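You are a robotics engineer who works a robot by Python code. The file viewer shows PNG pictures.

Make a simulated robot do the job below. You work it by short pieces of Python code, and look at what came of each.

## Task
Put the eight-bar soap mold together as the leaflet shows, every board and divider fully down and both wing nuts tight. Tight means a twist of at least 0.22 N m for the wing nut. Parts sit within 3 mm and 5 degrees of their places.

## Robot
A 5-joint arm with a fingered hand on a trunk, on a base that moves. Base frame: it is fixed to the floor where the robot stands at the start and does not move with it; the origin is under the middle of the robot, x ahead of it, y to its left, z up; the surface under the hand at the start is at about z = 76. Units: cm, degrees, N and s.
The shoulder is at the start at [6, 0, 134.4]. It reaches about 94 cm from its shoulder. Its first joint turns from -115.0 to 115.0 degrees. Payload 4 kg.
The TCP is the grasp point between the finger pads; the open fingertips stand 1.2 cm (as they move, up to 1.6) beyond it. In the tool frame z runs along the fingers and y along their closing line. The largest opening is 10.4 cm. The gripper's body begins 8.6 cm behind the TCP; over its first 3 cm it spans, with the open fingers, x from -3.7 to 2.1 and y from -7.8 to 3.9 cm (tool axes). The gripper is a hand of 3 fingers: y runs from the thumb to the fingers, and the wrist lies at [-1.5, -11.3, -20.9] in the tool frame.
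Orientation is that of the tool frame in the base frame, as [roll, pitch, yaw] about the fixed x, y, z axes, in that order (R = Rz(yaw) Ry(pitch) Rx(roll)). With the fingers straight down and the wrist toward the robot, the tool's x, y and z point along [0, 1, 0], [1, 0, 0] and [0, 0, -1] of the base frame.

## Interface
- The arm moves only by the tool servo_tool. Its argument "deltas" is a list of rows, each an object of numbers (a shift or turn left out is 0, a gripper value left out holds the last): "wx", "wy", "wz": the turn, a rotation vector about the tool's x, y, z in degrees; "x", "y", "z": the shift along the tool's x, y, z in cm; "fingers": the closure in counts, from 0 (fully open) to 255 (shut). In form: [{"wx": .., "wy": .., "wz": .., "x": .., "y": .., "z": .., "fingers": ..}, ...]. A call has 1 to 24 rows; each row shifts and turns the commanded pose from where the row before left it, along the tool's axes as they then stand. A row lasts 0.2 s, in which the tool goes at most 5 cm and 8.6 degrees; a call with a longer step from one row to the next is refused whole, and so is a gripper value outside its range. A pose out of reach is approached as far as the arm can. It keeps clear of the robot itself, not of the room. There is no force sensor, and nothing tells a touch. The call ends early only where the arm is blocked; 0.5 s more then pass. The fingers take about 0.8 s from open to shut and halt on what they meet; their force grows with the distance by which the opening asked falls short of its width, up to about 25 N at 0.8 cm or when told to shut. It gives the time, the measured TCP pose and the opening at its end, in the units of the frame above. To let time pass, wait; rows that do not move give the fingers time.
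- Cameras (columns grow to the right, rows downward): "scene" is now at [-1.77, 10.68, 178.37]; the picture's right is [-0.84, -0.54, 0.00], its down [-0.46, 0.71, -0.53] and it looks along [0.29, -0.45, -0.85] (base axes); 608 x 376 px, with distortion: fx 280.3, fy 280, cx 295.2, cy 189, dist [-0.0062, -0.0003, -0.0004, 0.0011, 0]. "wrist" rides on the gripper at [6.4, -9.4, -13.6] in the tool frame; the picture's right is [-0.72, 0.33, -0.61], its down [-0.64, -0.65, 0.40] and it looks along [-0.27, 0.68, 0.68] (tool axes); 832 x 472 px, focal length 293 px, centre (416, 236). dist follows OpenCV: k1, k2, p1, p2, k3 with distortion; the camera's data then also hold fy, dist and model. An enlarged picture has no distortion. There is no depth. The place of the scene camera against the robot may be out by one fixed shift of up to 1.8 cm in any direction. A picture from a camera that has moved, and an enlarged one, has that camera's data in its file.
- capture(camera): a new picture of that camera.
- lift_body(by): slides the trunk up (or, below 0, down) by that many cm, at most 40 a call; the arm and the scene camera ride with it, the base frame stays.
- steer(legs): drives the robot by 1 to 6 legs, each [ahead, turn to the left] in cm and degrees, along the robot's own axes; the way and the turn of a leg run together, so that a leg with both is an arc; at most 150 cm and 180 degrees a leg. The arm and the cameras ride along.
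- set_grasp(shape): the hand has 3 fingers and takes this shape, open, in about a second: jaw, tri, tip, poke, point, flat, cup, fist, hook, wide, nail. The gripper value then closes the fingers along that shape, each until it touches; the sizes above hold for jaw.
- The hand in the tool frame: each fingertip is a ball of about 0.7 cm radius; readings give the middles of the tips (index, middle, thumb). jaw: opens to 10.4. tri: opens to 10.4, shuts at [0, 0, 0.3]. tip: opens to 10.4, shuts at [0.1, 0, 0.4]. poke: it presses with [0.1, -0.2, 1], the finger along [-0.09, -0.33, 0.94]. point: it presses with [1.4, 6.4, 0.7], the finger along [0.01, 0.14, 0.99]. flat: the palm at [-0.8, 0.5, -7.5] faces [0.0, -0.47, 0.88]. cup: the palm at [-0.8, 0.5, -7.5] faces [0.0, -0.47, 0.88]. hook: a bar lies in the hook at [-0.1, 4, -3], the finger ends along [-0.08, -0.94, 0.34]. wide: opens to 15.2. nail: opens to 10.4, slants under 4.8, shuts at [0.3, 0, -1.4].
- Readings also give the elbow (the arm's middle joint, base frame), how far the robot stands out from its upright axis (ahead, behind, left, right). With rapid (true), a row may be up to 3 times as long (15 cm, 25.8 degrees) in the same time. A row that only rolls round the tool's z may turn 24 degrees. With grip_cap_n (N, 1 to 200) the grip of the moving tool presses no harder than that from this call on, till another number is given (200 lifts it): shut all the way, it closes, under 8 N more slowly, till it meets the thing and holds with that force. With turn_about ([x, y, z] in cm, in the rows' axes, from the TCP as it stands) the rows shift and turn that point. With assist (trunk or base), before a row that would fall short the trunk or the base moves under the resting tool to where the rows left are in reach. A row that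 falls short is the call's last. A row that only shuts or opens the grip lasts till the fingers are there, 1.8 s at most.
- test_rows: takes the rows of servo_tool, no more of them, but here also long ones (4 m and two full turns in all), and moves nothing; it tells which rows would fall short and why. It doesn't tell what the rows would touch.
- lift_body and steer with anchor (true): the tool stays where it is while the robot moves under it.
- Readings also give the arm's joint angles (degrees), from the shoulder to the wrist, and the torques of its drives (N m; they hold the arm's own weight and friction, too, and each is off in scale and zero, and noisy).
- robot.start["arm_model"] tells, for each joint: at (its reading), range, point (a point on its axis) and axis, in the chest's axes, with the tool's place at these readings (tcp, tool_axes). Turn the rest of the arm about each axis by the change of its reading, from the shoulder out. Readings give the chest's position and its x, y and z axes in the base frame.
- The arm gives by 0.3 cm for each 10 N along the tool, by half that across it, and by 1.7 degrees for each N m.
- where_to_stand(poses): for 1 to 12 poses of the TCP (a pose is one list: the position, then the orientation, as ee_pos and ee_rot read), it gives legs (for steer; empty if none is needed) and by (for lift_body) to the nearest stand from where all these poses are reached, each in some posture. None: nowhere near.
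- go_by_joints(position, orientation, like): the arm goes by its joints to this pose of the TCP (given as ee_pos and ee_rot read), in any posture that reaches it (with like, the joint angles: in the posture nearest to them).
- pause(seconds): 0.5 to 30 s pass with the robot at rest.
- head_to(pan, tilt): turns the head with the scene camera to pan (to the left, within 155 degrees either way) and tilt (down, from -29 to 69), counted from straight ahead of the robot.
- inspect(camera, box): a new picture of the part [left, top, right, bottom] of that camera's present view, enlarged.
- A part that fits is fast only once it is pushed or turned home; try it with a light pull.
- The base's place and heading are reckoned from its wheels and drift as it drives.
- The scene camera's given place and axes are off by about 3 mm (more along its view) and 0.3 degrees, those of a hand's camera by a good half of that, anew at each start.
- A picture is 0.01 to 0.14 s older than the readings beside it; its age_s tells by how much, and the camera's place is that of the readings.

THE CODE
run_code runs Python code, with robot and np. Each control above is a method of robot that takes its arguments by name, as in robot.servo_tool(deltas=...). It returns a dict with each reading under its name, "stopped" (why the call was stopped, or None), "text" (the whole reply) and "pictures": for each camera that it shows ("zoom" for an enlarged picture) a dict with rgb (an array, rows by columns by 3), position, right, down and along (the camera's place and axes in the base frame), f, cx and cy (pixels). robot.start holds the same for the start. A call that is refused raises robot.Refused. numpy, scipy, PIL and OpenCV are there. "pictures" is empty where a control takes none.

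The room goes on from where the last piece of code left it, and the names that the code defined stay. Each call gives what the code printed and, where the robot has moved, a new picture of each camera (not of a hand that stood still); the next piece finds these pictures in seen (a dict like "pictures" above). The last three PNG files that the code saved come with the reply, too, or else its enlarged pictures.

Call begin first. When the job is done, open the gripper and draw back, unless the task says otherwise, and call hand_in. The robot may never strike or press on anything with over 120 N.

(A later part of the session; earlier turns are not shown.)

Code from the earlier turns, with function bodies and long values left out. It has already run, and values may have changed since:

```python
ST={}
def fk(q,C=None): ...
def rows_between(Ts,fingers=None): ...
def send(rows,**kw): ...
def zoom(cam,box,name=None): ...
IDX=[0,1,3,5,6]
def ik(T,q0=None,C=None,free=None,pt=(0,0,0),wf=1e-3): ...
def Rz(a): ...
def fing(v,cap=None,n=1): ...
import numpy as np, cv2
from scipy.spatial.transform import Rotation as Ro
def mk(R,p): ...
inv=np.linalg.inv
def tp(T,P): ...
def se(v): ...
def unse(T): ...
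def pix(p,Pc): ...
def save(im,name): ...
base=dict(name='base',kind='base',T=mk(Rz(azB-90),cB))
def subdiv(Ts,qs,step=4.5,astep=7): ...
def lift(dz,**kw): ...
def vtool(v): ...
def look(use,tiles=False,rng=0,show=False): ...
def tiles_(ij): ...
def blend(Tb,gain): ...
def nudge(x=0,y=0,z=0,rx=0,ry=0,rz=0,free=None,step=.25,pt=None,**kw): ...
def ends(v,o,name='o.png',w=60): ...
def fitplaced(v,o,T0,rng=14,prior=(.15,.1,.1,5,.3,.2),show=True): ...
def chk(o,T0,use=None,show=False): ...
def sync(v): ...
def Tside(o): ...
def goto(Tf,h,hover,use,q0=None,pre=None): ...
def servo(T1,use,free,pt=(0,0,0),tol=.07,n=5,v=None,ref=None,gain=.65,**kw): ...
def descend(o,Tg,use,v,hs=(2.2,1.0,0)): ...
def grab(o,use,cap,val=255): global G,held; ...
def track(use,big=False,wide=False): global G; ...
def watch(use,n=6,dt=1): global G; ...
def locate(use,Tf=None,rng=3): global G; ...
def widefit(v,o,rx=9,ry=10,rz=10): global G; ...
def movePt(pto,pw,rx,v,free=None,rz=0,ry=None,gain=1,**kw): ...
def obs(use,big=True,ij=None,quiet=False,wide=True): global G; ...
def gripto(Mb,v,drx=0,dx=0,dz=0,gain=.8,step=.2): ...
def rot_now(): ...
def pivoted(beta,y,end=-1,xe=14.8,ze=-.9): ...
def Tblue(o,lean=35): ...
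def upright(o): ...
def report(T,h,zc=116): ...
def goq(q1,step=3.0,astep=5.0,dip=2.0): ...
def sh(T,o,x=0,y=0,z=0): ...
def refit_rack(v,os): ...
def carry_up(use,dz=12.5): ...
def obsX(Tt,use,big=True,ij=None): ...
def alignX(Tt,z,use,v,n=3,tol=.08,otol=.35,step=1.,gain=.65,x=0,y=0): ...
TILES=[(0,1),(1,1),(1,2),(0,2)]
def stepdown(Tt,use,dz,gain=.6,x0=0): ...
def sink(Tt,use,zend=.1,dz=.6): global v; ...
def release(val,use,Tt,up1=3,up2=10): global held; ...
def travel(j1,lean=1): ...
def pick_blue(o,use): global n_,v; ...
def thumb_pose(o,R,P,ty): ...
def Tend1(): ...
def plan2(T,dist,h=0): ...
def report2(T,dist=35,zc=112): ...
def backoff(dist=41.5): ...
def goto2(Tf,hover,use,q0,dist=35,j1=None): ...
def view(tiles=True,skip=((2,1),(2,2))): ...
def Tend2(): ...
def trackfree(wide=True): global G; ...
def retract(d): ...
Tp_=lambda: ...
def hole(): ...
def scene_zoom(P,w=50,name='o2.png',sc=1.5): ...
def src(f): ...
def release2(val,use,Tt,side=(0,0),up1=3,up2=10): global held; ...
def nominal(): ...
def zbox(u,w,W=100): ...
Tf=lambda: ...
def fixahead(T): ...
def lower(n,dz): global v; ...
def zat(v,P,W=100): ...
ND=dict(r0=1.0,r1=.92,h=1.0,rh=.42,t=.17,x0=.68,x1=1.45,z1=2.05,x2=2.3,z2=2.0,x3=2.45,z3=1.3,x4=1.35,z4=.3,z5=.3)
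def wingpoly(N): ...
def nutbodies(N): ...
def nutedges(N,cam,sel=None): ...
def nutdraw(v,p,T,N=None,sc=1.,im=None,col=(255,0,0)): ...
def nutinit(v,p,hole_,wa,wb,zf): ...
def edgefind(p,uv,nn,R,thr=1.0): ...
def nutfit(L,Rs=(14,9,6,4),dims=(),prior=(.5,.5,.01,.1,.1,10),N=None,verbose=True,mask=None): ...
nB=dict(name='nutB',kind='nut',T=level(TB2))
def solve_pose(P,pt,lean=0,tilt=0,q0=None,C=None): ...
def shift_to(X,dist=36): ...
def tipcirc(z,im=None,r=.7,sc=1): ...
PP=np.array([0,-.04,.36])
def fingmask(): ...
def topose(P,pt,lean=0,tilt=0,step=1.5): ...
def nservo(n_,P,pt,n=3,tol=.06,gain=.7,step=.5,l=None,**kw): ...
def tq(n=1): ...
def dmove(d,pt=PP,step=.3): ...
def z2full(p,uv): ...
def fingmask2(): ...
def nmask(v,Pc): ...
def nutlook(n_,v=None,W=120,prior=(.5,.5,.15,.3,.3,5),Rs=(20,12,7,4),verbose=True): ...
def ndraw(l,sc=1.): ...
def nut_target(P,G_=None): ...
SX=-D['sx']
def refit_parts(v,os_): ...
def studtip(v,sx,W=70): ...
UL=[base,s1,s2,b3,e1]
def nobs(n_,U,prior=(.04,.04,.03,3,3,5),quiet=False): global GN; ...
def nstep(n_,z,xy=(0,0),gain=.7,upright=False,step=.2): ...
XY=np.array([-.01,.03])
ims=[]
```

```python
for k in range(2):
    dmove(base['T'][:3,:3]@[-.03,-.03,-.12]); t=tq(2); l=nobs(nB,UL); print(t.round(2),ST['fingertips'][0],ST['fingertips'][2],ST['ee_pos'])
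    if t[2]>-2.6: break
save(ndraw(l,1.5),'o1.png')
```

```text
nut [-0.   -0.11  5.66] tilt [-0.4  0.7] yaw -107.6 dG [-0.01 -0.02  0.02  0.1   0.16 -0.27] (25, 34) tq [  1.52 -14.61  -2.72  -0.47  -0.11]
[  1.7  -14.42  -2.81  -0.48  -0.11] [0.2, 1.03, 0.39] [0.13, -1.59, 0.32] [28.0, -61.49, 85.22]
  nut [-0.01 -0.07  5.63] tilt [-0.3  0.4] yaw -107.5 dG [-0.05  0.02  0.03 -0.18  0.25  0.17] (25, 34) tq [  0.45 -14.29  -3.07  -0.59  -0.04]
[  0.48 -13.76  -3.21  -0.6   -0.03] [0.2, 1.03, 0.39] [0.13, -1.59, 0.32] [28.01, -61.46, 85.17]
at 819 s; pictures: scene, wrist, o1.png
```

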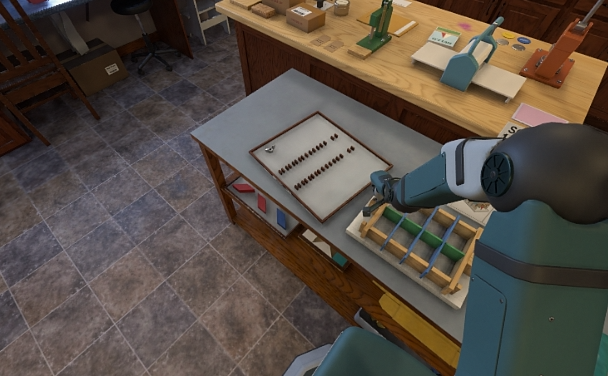

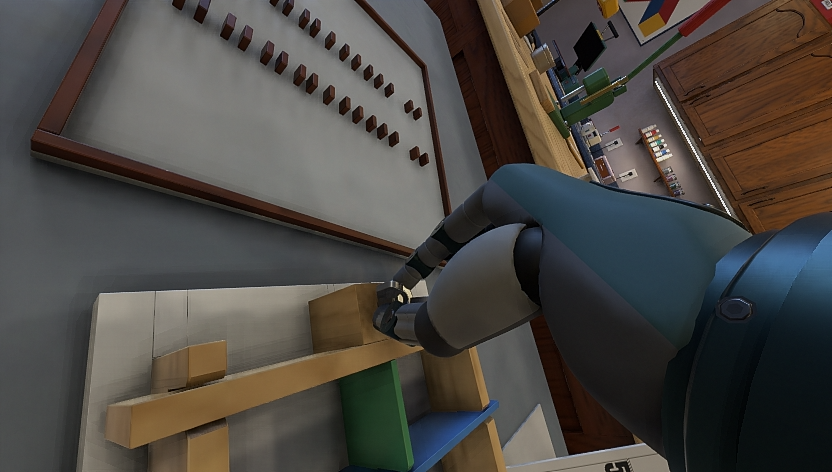

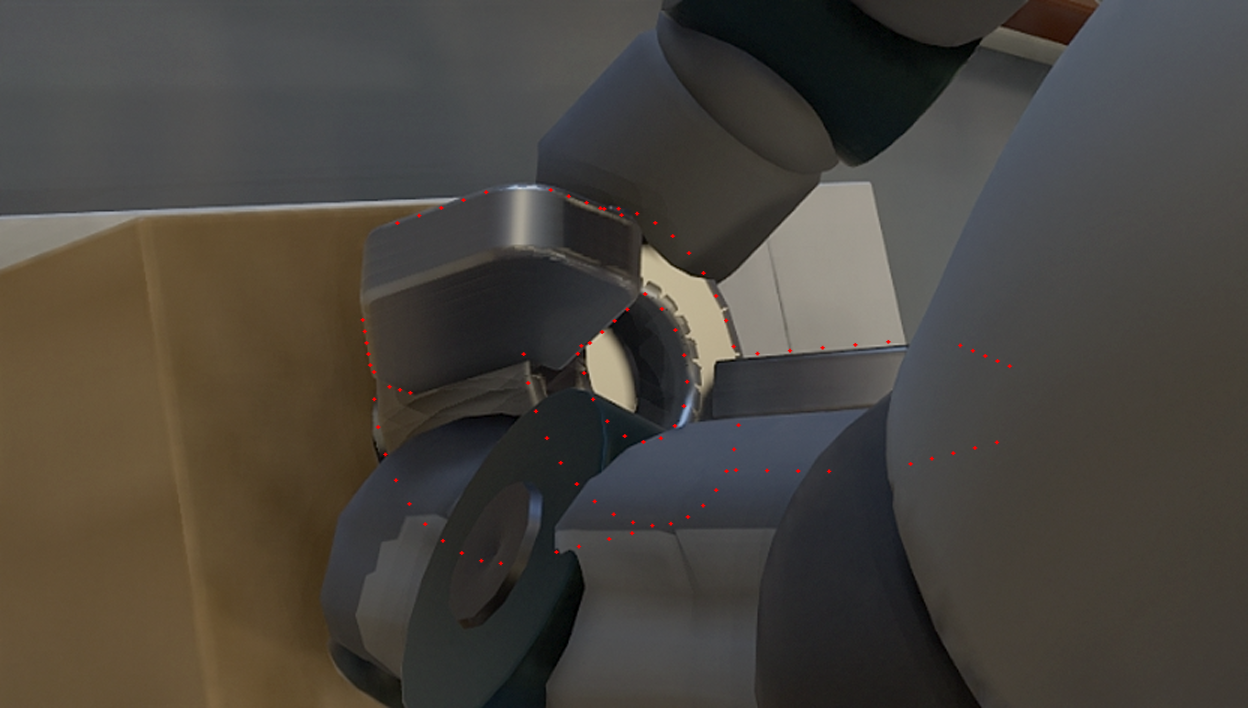

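```python
dmove(base['T'][:3,:3]@[0,0,.25]); fing(160); fing(160); lift(4,step=.6,pt=PP)
def nonstud(n_,U,v=None,dyaw=0,search=None,verbose=True,W=120):
    """nut on the stud: angle and height"""
    v=v or look(U,tiles=tiles_(TILES)); M=inv(base['T'])@n_['T']; yaw=np.degrees(np.arctan2(M[1,0],M[0,0]))+dyaw
    n_['T']=base['T']@mk(Rz(yaw),[SX+XY[0],XY[1],M[2,3]]); v['nmask']=fingmask2(); p=zat(v,tp(n_['T'],[0,0,1.2]),W)
    if search is not None:
        best=[]
        for a in search:
            for dz in (-.15,0,.15):
                T=n_['T']@se([0,0,dz,0,0,a]); Mc=inv(v['Tc'])@T; P,Tn,_=nutedges(ND,inv(Mc)[:3,3]); k=(np.abs(P[:,0])>.95)&nmask(v,tp(Mc,P)); P,Tn=P[k],Tn[k]
                if len(P)<8: continue
                uv=pix(p,tp(Mc,P)); t=pix(p,tp(Mc,P+.01*Tn))-uv; t/=np.linalg.norm(t,axis=1)[:,None]+1e-12; q,ok,w=edgefind(p,uv,np.c_[-t[:,1],t[:,0]],8,2)
                best.append(((ok*w).sum()/(len(P)+5),a,dz))
        best.sort(reverse=True); n_['T']=n_['T']@se([0,0,best[0][2],0,0,best[0][1]])
    l=dict(v=v,p=p,T=n_['T'].copy()); nutfit([l],Rs=(16,10,6,4),prior=(.025,.025,.3,1.5,1.5,10),mask=nmask,verbose=False); n_['T']=l['T']; M=inv(base['T'])@n_['T']
    l['yaw']=np.degrees(np.arctan2(M[1,0],M[0,0])); l['z']=M[2,3]
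    if verbose: print('  nut',(M[:3,3]-[SX,0,0]).round(2),'tilt',np.degrees(M[:2,2]).round(1),'yaw %.1f'%l['yaw'],l['inl'],'tq',np.array(ST['joint torques'])[IDX])
    return l
l=nonstud(nB,UL); save(ndraw(l,1.5),'o1.png')
```

```text
move err [-0.1   0.11 -0.07] ori [0. 0. 0.] q [-35.5  33.9 116.4 -12.5 -15.2]
  nut [ 0.01 -0.01  5.61] tilt [-0.7 -0.6] yaw -108.5 (96, 105) tq [ -0.46 -15.43  -4.46  -0.68   0.05]
at 823 s; pictures: scene, wrist, o1.png
```

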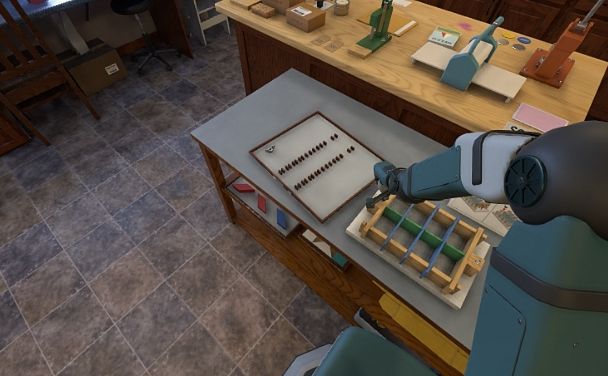

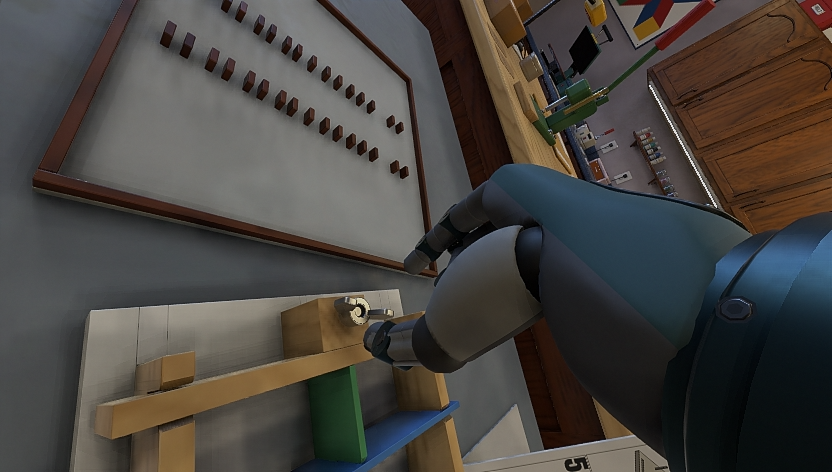

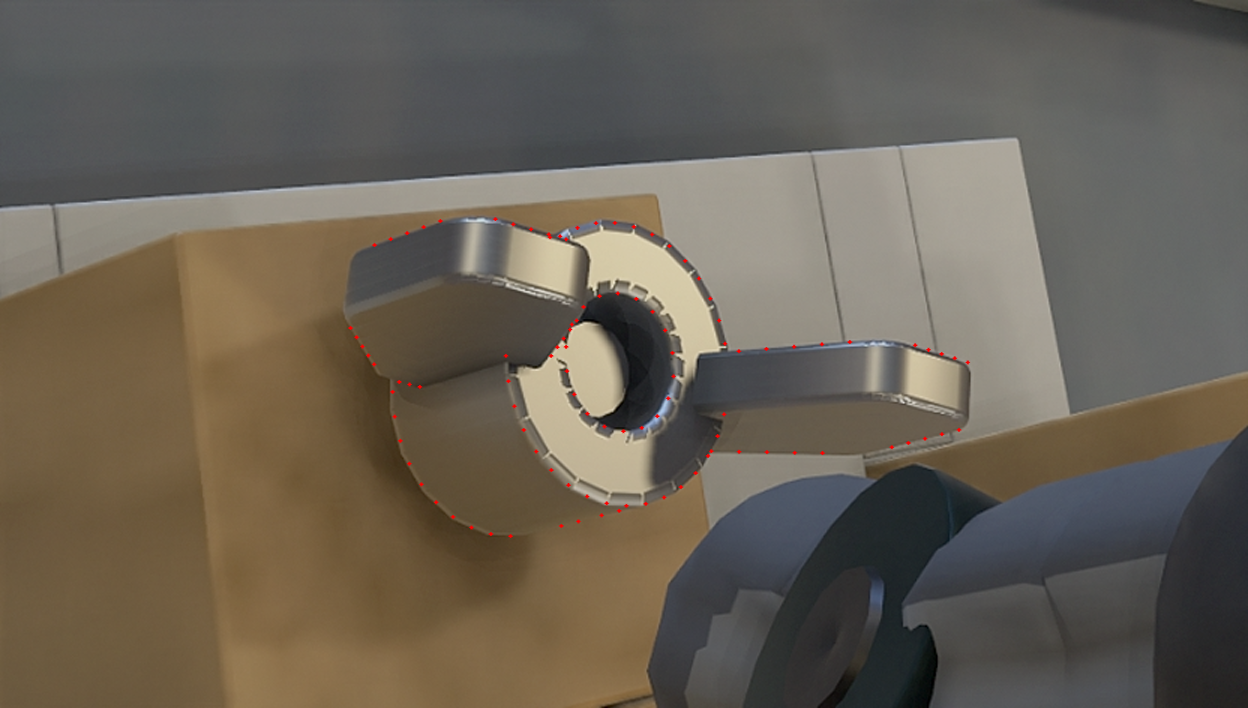

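```python
fing(40,cap=12); fing(40); print(ST['fingertips'])
IT=np.array(ST['fingertips'][0],float); RHO=1.8
def circP(th,z,rho=None): 
    rho=rho or RHO; return np.array([SX+XY[0]+rho*np.cos(np.radians(th)),XY[1]+rho*np.sin(np.radians(th)),z])
def relpath(dPs,pt):
    """move tool point pt through the offsets dPs (base axes, from where it is commanded now); yaw free"""
    q=np.array(ST['joint angles'],float); F0=fk(q); Ts=[F0]; qs=[q]
    for d in dPs:
        T=F0.copy(); T[:3,3]+=base['T'][:3,:3]@d; q,e,eo=ik(T,q0=q,free=[0,0,1],pt=pt); assert e<.02; Ts.append(fk(q)); qs.append(q)
    return send(rows_between(subdiv(Ts,qs)))
def tipnow(v): return tp(inv(base['T'])@vtool(v),np.array(ST['fingertips'][0]))[0]
def tipto(P,U,n=2,tol=.07,step=.5,v=None,pt=None):
    pt=IT if pt is None else pt
    for i in range(n+1):
        if v is None or i: v=look(U)
        e=tp(inv(base['T'])@vtool(v),pt)[0]-P; print('  tip err',e.round(2))
        if np.abs(e).max()<tol or i==n: return v
        dmove(-base['T'][:3,:3]@(e-.3*np.clip(e,-.2,.2)),pt=pt,step=step)
def arc(th0,th1,z0,z1=None,dth=12):
    z1=z0 if z1 is None else z1; n=int(np.ceil(abs(th1-th0)/dth)); P0=circP(th0,z0)
    return relpath([circP(th0+(th1-th0)*k/n,z0+(z1-z0)*k/n)-P0 for k in range(1,n+1)],IT)
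def jac(pt):
    q=np.array(ST['joint angles'],float); F0=fk(q); J=[]
    for i in IDX:
        q2=q.copy(); q2[i]+=.01; F=fk(q2); J.append(np.r_[(tp(F,pt)[0]-tp(F0,pt)[0])/100,Ro.from_matrix(F[:3,:3]@F0[:3,:3].T).as_rotvec()]/np.radians(.01))
    J=np.array(J); Rb=base['T'][:3,:3]; return np.c_[J[:,:3]@Rb,J[:,3:]@Rb]
SIG=np.array([.25,.35,.25,.1,.04])
def force(dt,pt):
    J=jac(pt)[:,:3]; return np.linalg.lstsq(J/SIG[:,None],dt/SIG,rcond=None)[0]
TH=l['yaw']+90+180; print('start angle',TH); ZN=l['z']
topose(tp(base['T'],circP(TH,ZN+4.2))[0],IT,-5,5,step=1.)
v=tipto(circP(TH,ZN+4.2),UL)
BL=[]; th=TH
for k in range(31):
    arc(th,th-12,0); th-=12; BL.append(np.r_[th%360,tq()])
BL=np.array(BL[1:]); print(BL.round(2)[::3]); v=look(UL); print(tipnow(v)-circP(th,ZN+4.2)); TH=th
```

```text
[[-0.04, 5.12, 0.35], [-0.89, -0.41, -4.71], [0.05, -5.26, 0.23]]
start angle 161.54364721473996
  tip err [0.19 0.12 0.01]
  tip err [0.16 0.03 0.01]
  tip err [ 0.02  0.01 -0.01]
[[137.54  -0.51 -14.54  -4.24  -0.61   0.1 ]
 [101.54  -0.22 -15.28  -3.82  -0.71   0.05]
 [ 65.54  -0.34 -14.98  -3.93  -0.66   0.13]
 [ 29.54  -0.31 -14.1   -4.13  -0.66   0.04]
 [353.54  -0.66 -13.04  -3.6   -0.67   0.1 ]
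 [317.54  -0.42 -14.5   -3.75  -0.68   0.09]
 [281.54  -0.92 -13.19  -4.34  -0.5    0.03]
 [245.54  -0.53 -13.72  -4.    -0.57   0.13]
 [209.54  -0.6  -14.03  -3.91  -0.52   0.07]
 [173.54  -0.22 -14.15  -4.13  -0.53   0.06]]
[-0.119 -0.087 -0.016]
at 843 s; pictures: scene, wrist
```

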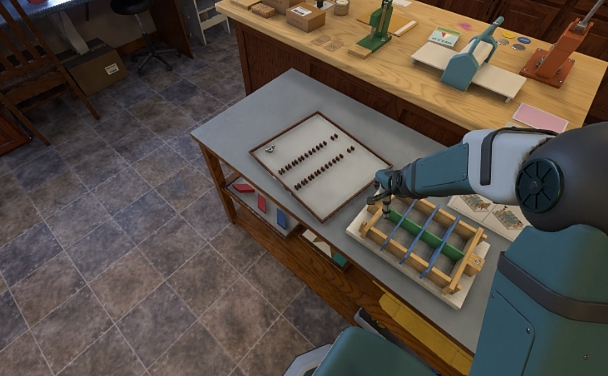

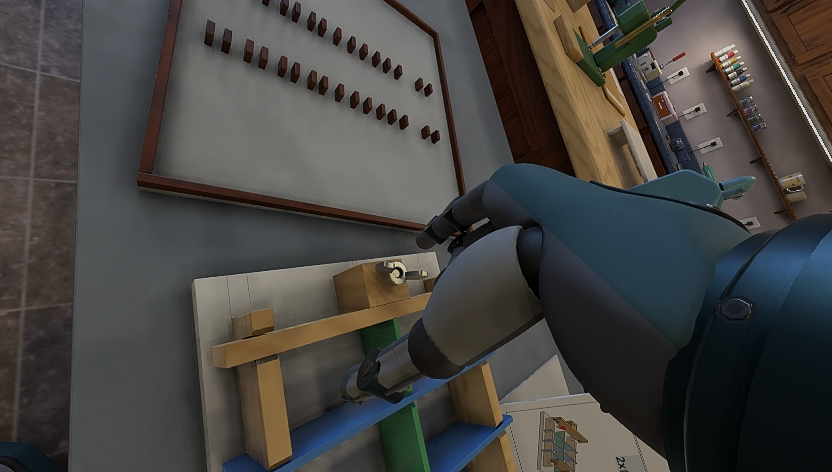

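```python
def basefit(BL):
    A=lambda t:np.c_[np.ones(len(t)),np.cos(np.radians(t)),np.sin(np.radians(t))]
    c=np.linalg.lstsq(A(BL[:,0]),BL[:,1:],rcond=None)[0]; print('res',(A(BL[:,0])@c-BL[:,1:]).std(0).round(2)); return lambda t:(A(np.array([t]))@c)[0]
bl=basefit(BL)
def spin(deg,dth=12,fmax=4.5,dz=0,show=True):
    global TH
    out=[]; n=int(round(deg/dth)); hit=False
    for k in range(n):
        arc(TH,TH-dth,0,dz/n); TH-=dth; F=force(tq()-bl(TH),IT); t=np.array([np.sin(np.radians(TH+27)),-np.cos(np.radians(TH+27))])*1
        t=np.array([np.sin(np.radians(TH-27)),-np.cos(np.radians(TH-27))]); df=np.array(ST['fingertips'][0])-IT
        out.append((round(TH%360),round(float(F[:2]@t),1),round(float(np.linalg.norm(F[:2])),1),round(float(F[2]),1),round(float(np.linalg.norm(df)),2)))
        if np.linalg.norm(F[:2])>fmax or np.linalg.norm(df)>.45: hit=True; break
    if show: print('  (angle, push, |F|, Fz, finger give)',out)
    return hit
v=tipto(circP(TH,ZN+2.05),UL,step=.4)
spin(144); l=nonstud(nB,UL,search=np.arange(-100,-60,4)); print(TH,tipnow(l['v'])-circP(TH,ZN+2.05)); save(ndraw(l,1.5),'o1.png')
```

```text
res [0.21 0.34 0.22 0.05 0.04]
  tip err [-0.12 -0.09  2.13]
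  tip err [0.04 0.05 0.02]
  (angle, push, |F|, Fz, finger give) [(138, 0.1, 0.4, 0.0, 0.0), (126, -0.1, 0.2, -0.0, 0.0), (114, -0.0, 0.6, 0.5, 0.0), (102, 1.0, 1.1, 1.3, 0.0), (90, 3.0, 3.0, 1.7, 0.17), (78, 2.7, 3.0, 0.8, 0.16), (66, 2.1, 2.1, 0.1, 0.08), (54, 3.1, 3.7, 1.7, 0.08), (42, 2.8, 3.7, 1.5, 0.15), (30, 3.5, 3.9, 2.3, 0.1), (18, 2.2, 2.6, 0.6, 0.1), (6, 3.2, 4.3, 2.8, 0.13)]
  nut [-0.03  0.01  5.51] tilt [-0.3  0.3] yaw 162.0 (93, 104) tq [ -1.02 -14.64  -2.14  -0.24   0.05]
-354.45635278526004 [0.185 0.085 0.152]
at 852 s; pictures: scene, wrist, o1.png
```

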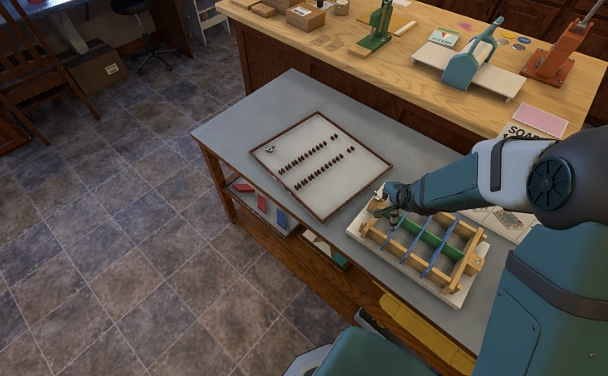

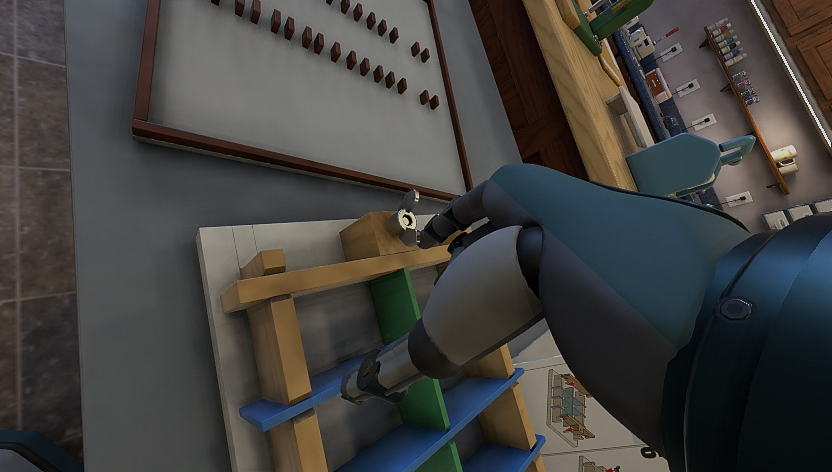

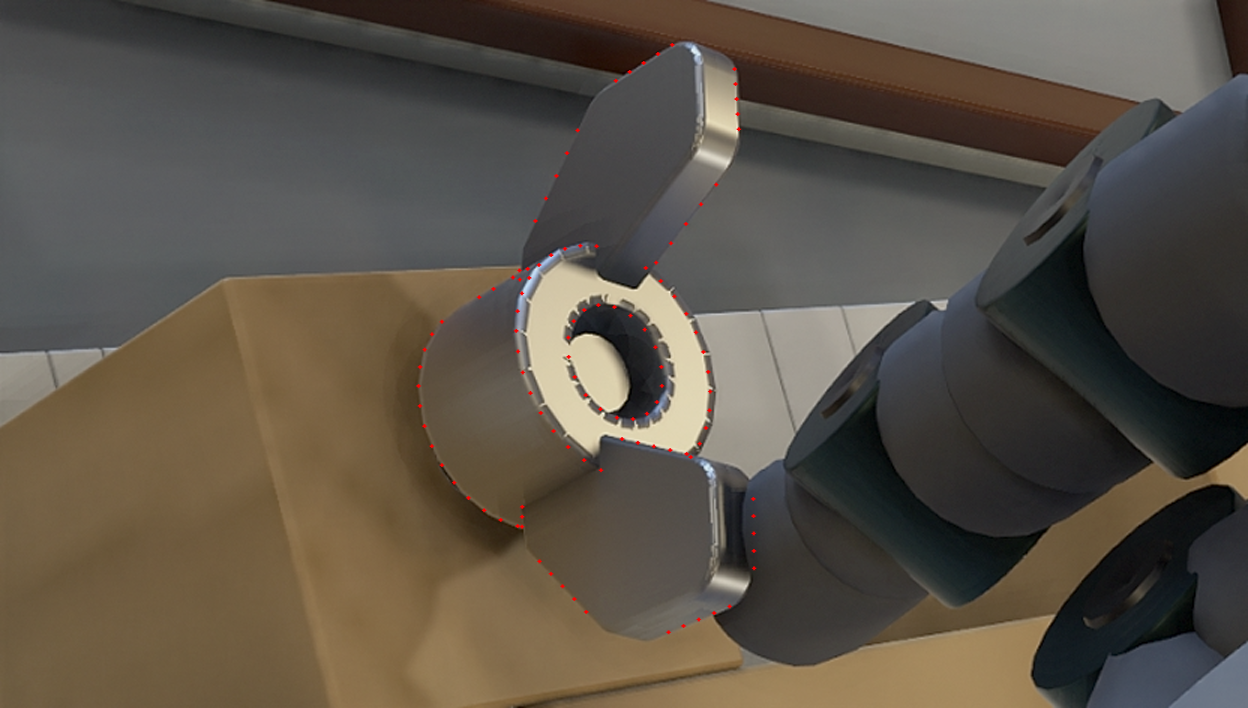

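```python
dmove(base['T'][:3,:3]@[-.1,0,-.25],pt=IT)
LOG=[(90,l['z'])]
def spinlook(deg,dth=12,fmax=6.5,dz=0):
    global TH
    t0=TH; hit=spin(deg,dth,fmax,dz); d=TH-t0
    l=nonstud(nB_,UL_,dyaw=d,search=np.arange(-15,25,4)); P=tipnow(l['v']); Pn=tp(inv(nB_['T'])@base['T'],P)[0]
    print('  TH',round(TH%360),'hit',hit,'tip in nut',Pn.round(2),'circle err',(P-circP(TH,P[2]))[:2].round(2),'base shift',unse(inv(l['v']['Tn'])@l['v']['Tc'])[:3].round(2)); return l,hit
nB_,UL_=nB,UL
ims=[]
for k in range(3):
    l,hit=spinlook(96,dz=-.03); ims.append(ndraw(l))
    if hit: break
save(np.vstack(ims),'o1.png')
```

```text
(angle, push, |F|, Fz, finger give) [(354, 3.4, 3.6, -0.8, 0.08), (342, 3.2, 4.6, 2.3, 0.08), (330, 2.4, 3.9, 2.1, 0.24), (318, 2.7, 3.2, 0.8, 0.24), (306, 1.5, 2.9, 1.7, 0.24), (294, 3.0, 3.4, 0.6, 0.28), (282, 2.0, 2.4, 0.4, 0.1), (270, 0.0, 2.0, 3.2, 0.13)]
  nut [0.01 0.03 5.61] tilt [-1.  -1.7] yaw 81.6 (26, 57) tq [ -1.69 -15.16  -4.42  -0.87   0.1 ]
  TH 270 hit False tip in nut [-1.39 -0.37  1.77] circle err [0.16 0.32] base shift [0.05 0.22 0.19]
  (angle, push, |F|, Fz, finger give) [(258, 0.2, 1.1, 1.9, 0.15), (246, 1.0, 1.2, 1.5, 0.21), (234, 1.0, 1.4, 2.0, 0.21), (222, 0.1, 1.3, 3.4, 0.12), (210, 0.8, 0.9, 1.8, 0.07), (198, 1.2, 1.3, 0.7, 0.15), (186, 1.3, 1.3, 0.8, 0.07), (174, 1.7, 1.7, 0.1, 0.11)]
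  nut [-0.03  0.01  5.42] tilt [-0.3  1.7] yaw -28.9 (69, 75) tq [  0.5  -14.82  -4.61  -0.88   0.02]
  TH 174 hit False tip in nut [-1.71 -0.81  1.86] circle err [-0.12 -0.05] base shift [-0.12  0.26 -0.05]
  (angle, push, |F|, Fz, finger give) [(162, 1.7, 1.8, 0.2, 0.08), (150, 1.8, 1.8, 1.8, 0.08), (138, 2.2, 2.3, 0.3, 0.08), (126, 2.4, 2.6, 0.3, 0.08), (114, 2.5, 2.7, 0.4, 0.08), (102, 2.4, 2.6, 1.4, 0.2), (90, 2.6, 2.8, 1.2, 0.08), (78, 2.3, 2.8, 0.3, 0.08)]
  nut [0.   0.01 5.44] tilt [-0.2 -0.2] yaw -113.1 (79, 96) tq [  1.09 -14.63  -3.18  -0.39   0.02]
  TH 78 hit False tip in nut [-1.7  -0.65  1.9 ] circle err [-0.32  0.03] base shift [-0.    0.07  0.01]
at 867 s; pictures: scene, wrist, o1.png
```

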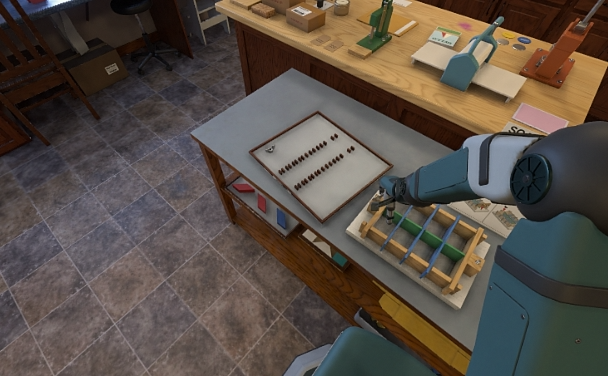

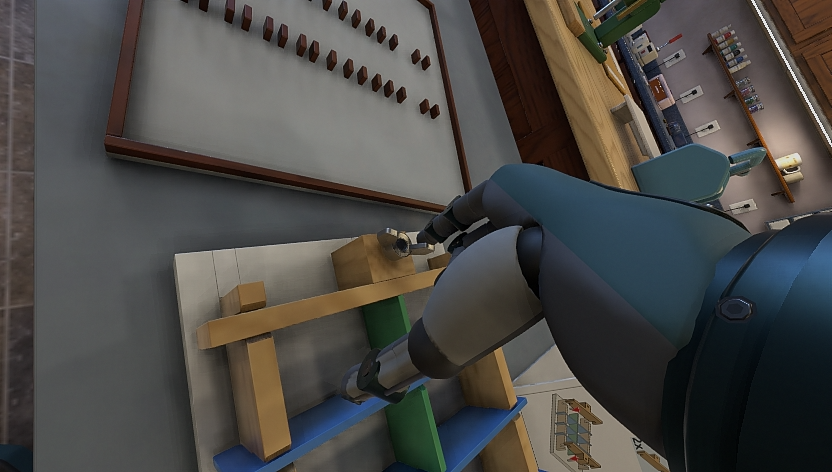

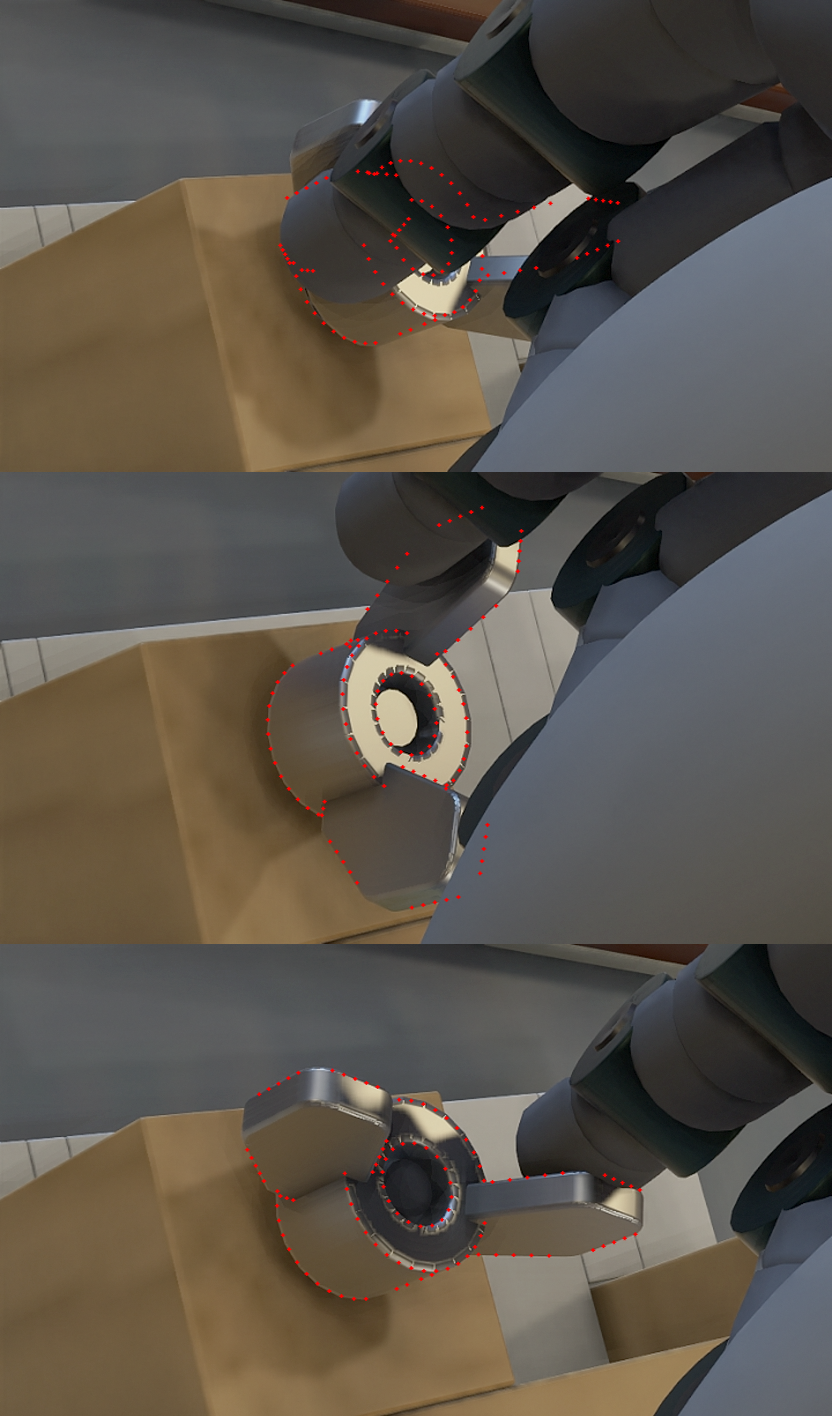

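```python
dmove(base['T'][:3,:3]@[.07,-.05,0],pt=IT)
ims=[]
for k in range(2):
    l,hit=spinlook(360,dz=-.13,fmax=6); ims.append(ndraw(l))
    if hit: break
save(np.vstack(ims),'o1.png')
```

```text
(angle, push, |F|, Fz, finger give) [(66, 3.5, 3.5, 1.2, 0.14), (54, 3.8, 4.6, 1.9, 0.14), (42, 2.2, 2.8, 0.0, 0.14), (30, 4.2, 4.4, 2.2, 0.11), (18, 3.7, 4.1, 1.3, 0.07), (6, 1.8, 2.0, -0.3, 0.15), (354, 3.0, 3.6, 0.8, 0.09), (342, 2.7, 3.8, 1.4, 0.09), (330, 1.7, 4.0, 2.2, 0.21), (318, 1.3, 3.0, 2.4, 0.1), (306, 1.7, 2.1, 0.4, 0.08), (294, 1.6, 2.4, 0.3, 0.1), (282, 0.9, 2.5, 2.1, 0.1), (270, 2.2, 2.7, -0.5, 0.21), (258, 0.6, 1.3, 2.0, 0.07), (246, 0.2, 1.1, 1.3, 0.16), (234, 0.9, 1.6, 1.8, 0.16), (222, 1.1, 1.2, 1.3, 0.11), (210, 0.8, 1.1, 1.5, 0.18), (198, 0.8, 1.1, 1.8, 0.24), (186, 1.5, 1.5, 0.6, 0.09), (174, 1.2, 1.3, 1.5, 0.07), (162, 1.3, 1.4, 1.2, 0.23), (150, 1.6, 1.8, -0.4, 0.1), (138, 1.7, 1.8, 0.8, 0.1), (126, 1.6, 2.3, -0.2, 0.1), (114, 2.3, 2.4, 1.3, 0.1), (102, 3.4, 3.4, 1.5, 0.24), (90, 2.6, 2.8, 0.7, 0.04), (78, 3.5, 3.7, 1.6, 0.04)]
  nut [-0.    0.01  5.31] tilt [-0.2  0.1] yaw -120.1 (83, 98) tq [  0.85 -15.01  -2.71  -0.31   0.02]
  TH 78 hit False tip in nut [-1.63 -0.6   1.98] circle err [-0.09 -0.07] base shift [-0.05  0.2  -0.09]
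  (angle, push, |F|, Fz, finger give) [(66, 3.9, 4.2, 1.9, 0.04), (54, 3.0, 3.3, 1.3, 0.17), (42, 3.2, 3.4, 1.3, 0.1), (30, 3.2, 3.9, 1.8, 0.1), (18, 3.3, 4.0, 1.2, 0.1), (6, 3.0, 3.2, -0.4, 0.16), (354, 1.6, 4.0, 1.3, 0.18), (342, 2.3, 3.3, 1.4, 0.13), (330, 1.2, 3.0, 1.5, 0.13), (318, 2.1, 3.0, 1.0, 0.13), (306, -0.4, 2.5, 2.7, 0.64)]
  nut [-0.01  0.03  5.21] tilt [-1.2 -0.4] yaw 102.7 (46, 49) tq [ -1.11 -14.44  -3.11  -0.55   0.06]
  TH 306 hit True tip in nut [-1.87 -1.1   1.51] circle err [ 0.4  -0.12] base shift [-0.51  0.15  0.24]
at 893 s; pictures: scene, wrist, o1.png
```

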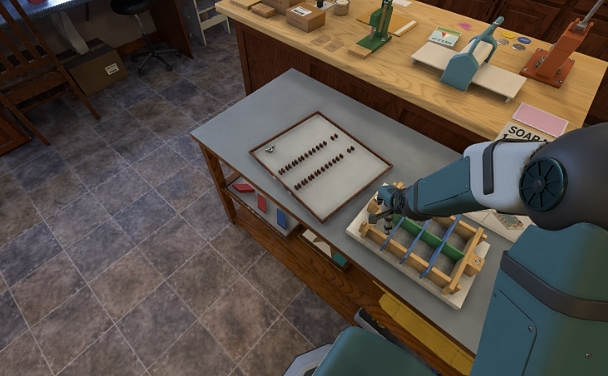

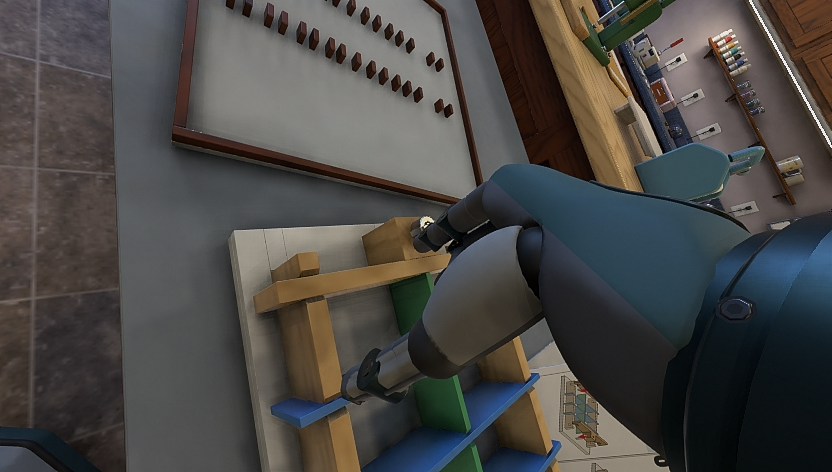

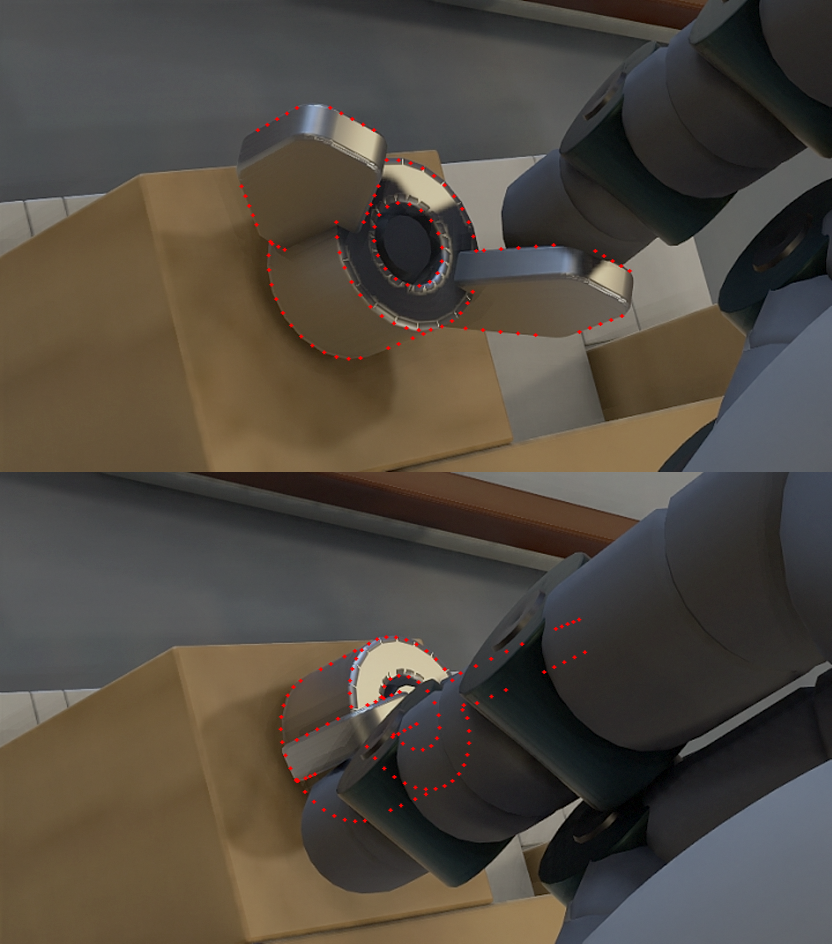

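```python
print(IT,ST['fingertips'],ST['grip_width']); t=tq(4); print(ST['fingertips'],force(t-bl(TH),IT).round(1))
v=look(UL,tiles=tiles_(TILES)); print(tp(inv(base['T'])@vtool(v),IT)[0]-circP(TH,0), tipnow(v)-circP(TH,0))
z=zoom('wrist',[370,170,520,290]); save(tipcirc(z,nutdraw(v,z,nB['T'],sc=1.5),sc=1.5),'o1.png'); scene_zoom(nB['T'][:3,3],w=60,name='o2.png')
```

```text
[-0.04  5.12  0.35] [[0.03, 4.58, 0.68], [-0.89, -0.41, -4.71], [0.05, -5.26, 0.23]] 9.23
[[0.01, 5.38, 0.4], [-0.89, -0.41, -4.71], [0.05, -5.26, 0.23]] [-0.7 -0.5  1.4]
[0.117 0.387 7.141] [-0.084  0.55   7.066]
at 894 s; pictures: scene, wrist, o1.png, o2.png
```

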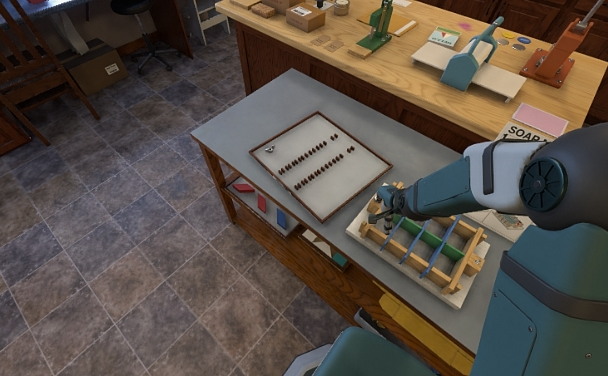

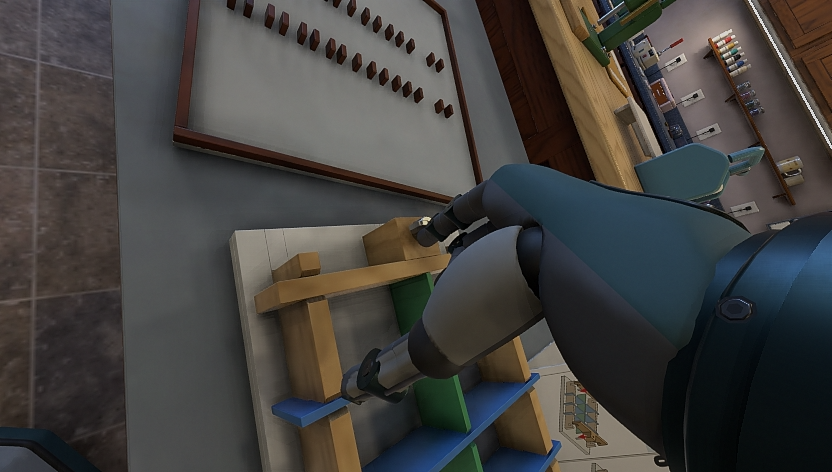

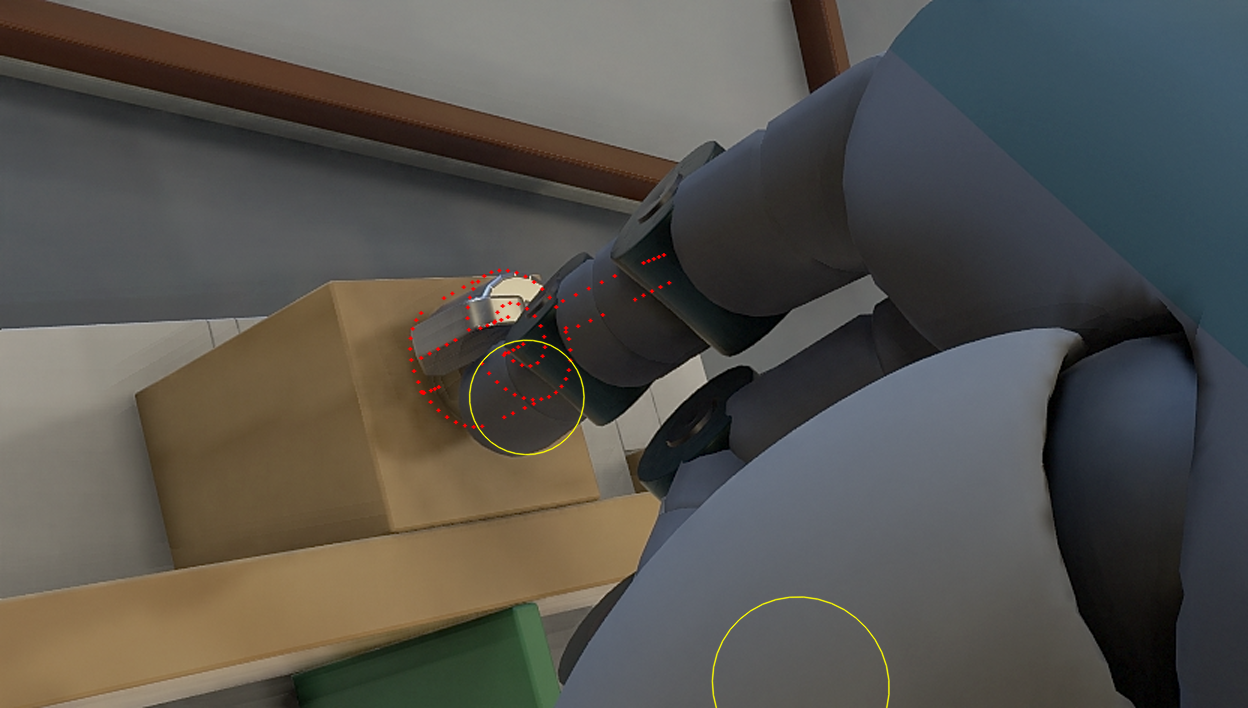

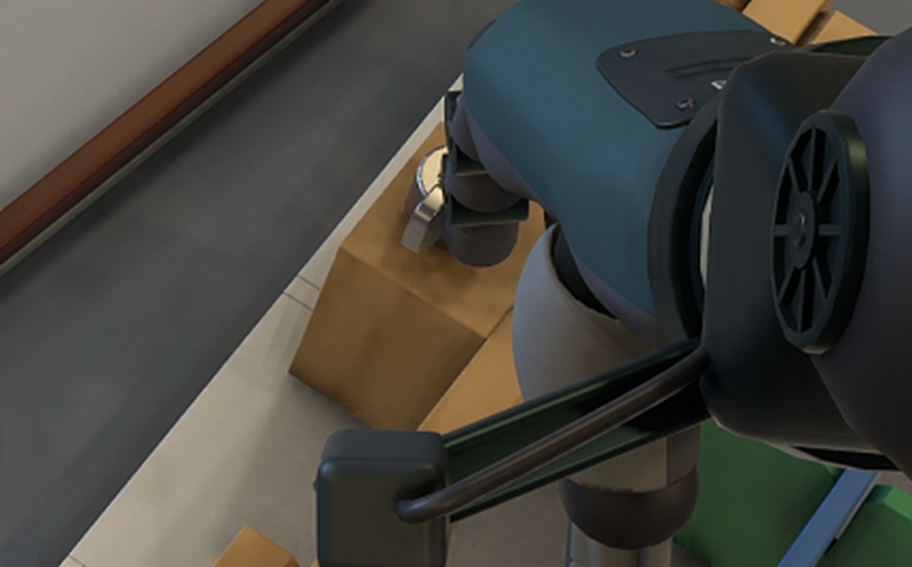

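```python
def spin(deg,dth=12,fmax=4.5,dz=0,show=True,gmax=.8):
    global TH
    out=[]; n=int(round(deg/dth)); hit=False
    for k in range(n):
        arc(TH,TH-dth,0,dz/n); TH-=dth; F=force(tq()-bl(TH),IT)
        t=np.array([np.sin(np.radians(TH-27)),-np.cos(np.radians(TH-27))]); df=np.array(ST['fingertips'][0])-IT
        out.append((round(TH%360),round(float(F[:2]@t),1),round(float(np.linalg.norm(F[:2])),1),round(float(F[2]),1),round(float(np.linalg.norm(df)),2)))
        if np.linalg.norm(F[:2])>fmax or np.linalg.norm(df)>gmax: hit=True; break
    if show: print('  (angle, push, |F|, Fz, finger give)',out)
    return hit
dmove(base['T'][:3,:3]@[0,-.15,.05],pt=IT); nB['T']=nB['T']@se([0,0,0,0,0,-15])
ims=[]
for k in (132,96,132):
    l,hit=spinlook(k,dz=-.03,fmax=5.8); ims.append(ndraw(l))
    if hit: break
save(np.vstack(ims),'o1.png')
```

```text
(angle, push, |F|, Fz, finger give) [(294, 0.5, 2.3, 2.3, 0.22), (282, 1.1, 1.8, 0.7, 0.26), (270, 0.9, 2.5, 1.8, 0.24), (258, -1.0, 1.4, 2.8, 0.06), (246, 1.2, 1.3, 0.5, 0.2), (234, 0.6, 0.8, 1.7, 0.11), (222, 1.3, 1.9, 0.4, 0.07), (210, -0.2, 0.8, 2.0, 0.07), (198, 0.9, 1.2, 2.1, 0.07), (186, 1.5, 1.5, 1.3, 0.09), (174, 0.9, 1.2, 2.6, 0.12)]
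  nut [-0.02  0.02  5.17] tilt [-0.5  1.7] yaw -25.0 (66, 77) tq [  0.3  -15.89  -4.82  -0.93  -0.03]
  TH 174 hit False tip in nut [-1.62 -0.91  2.15] circle err [-0.09 -0.29] base shift [-0.11  0.21 -0.07]
  (angle, push, |F|, Fz, finger give) [(162, 1.6, 1.6, 0.8, 0.09), (150, 2.3, 2.6, -0.4, 0.09), (138, 2.3, 2.4, 0.7, 0.09), (126, 3.1, 3.2, 1.0, 0.11), (114, 2.8, 2.9, 1.0, 0.14), (102, 2.7, 2.7, 1.0, 0.14), (90, 2.8, 3.1, -0.0, 0.08), (78, 2.8, 3.6, 0.3, 0.08)]
  nut [-0.01 -0.02  5.23] tilt [ 0.3 -0.6] yaw -127.5 (89, 102) tq [  1.45 -14.53  -3.38  -0.17   0.01]
  TH 78 hit False tip in nut [-1.34 -0.65  1.99] circle err [-0.07 -0.37] base shift [-0.1   0.16 -0.12]
  (angle, push, |F|, Fz, finger give) [(66, 4.1, 4.6, 1.5, 0.11), (54, 4.2, 4.4, 1.8, 0.05), (42, 3.4, 3.7, 0.4, 0.19), (30, 4.0, 4.0, 1.5, 0.07), (18, 2.5, 3.8, 1.0, 0.07), (6, 3.5, 3.9, 1.7, 0.07), (354, 3.1, 3.8, 1.6, 0.12), (342, 2.8, 3.6, 1.5, 0.04), (330, 2.1, 2.9, 1.0, 0.04), (318, 1.9, 3.3, 2.5, 0.14), (306, 2.0, 3.3, 1.6, 0.23)]
  nut [-0.02  0.02  5.06] tilt [-0.8  0.6] yaw 96.9 (33, 39) tq [ -2.29 -14.05  -3.07  -0.62   0.08]
  TH 306 hit False tip in nut [-1.93 -1.05  2.02] circle err [ 0.19 -0.31] base shift [-0.15  0.19 -0.01]
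at 914 s; pictures: scene, wrist, o1.png
```

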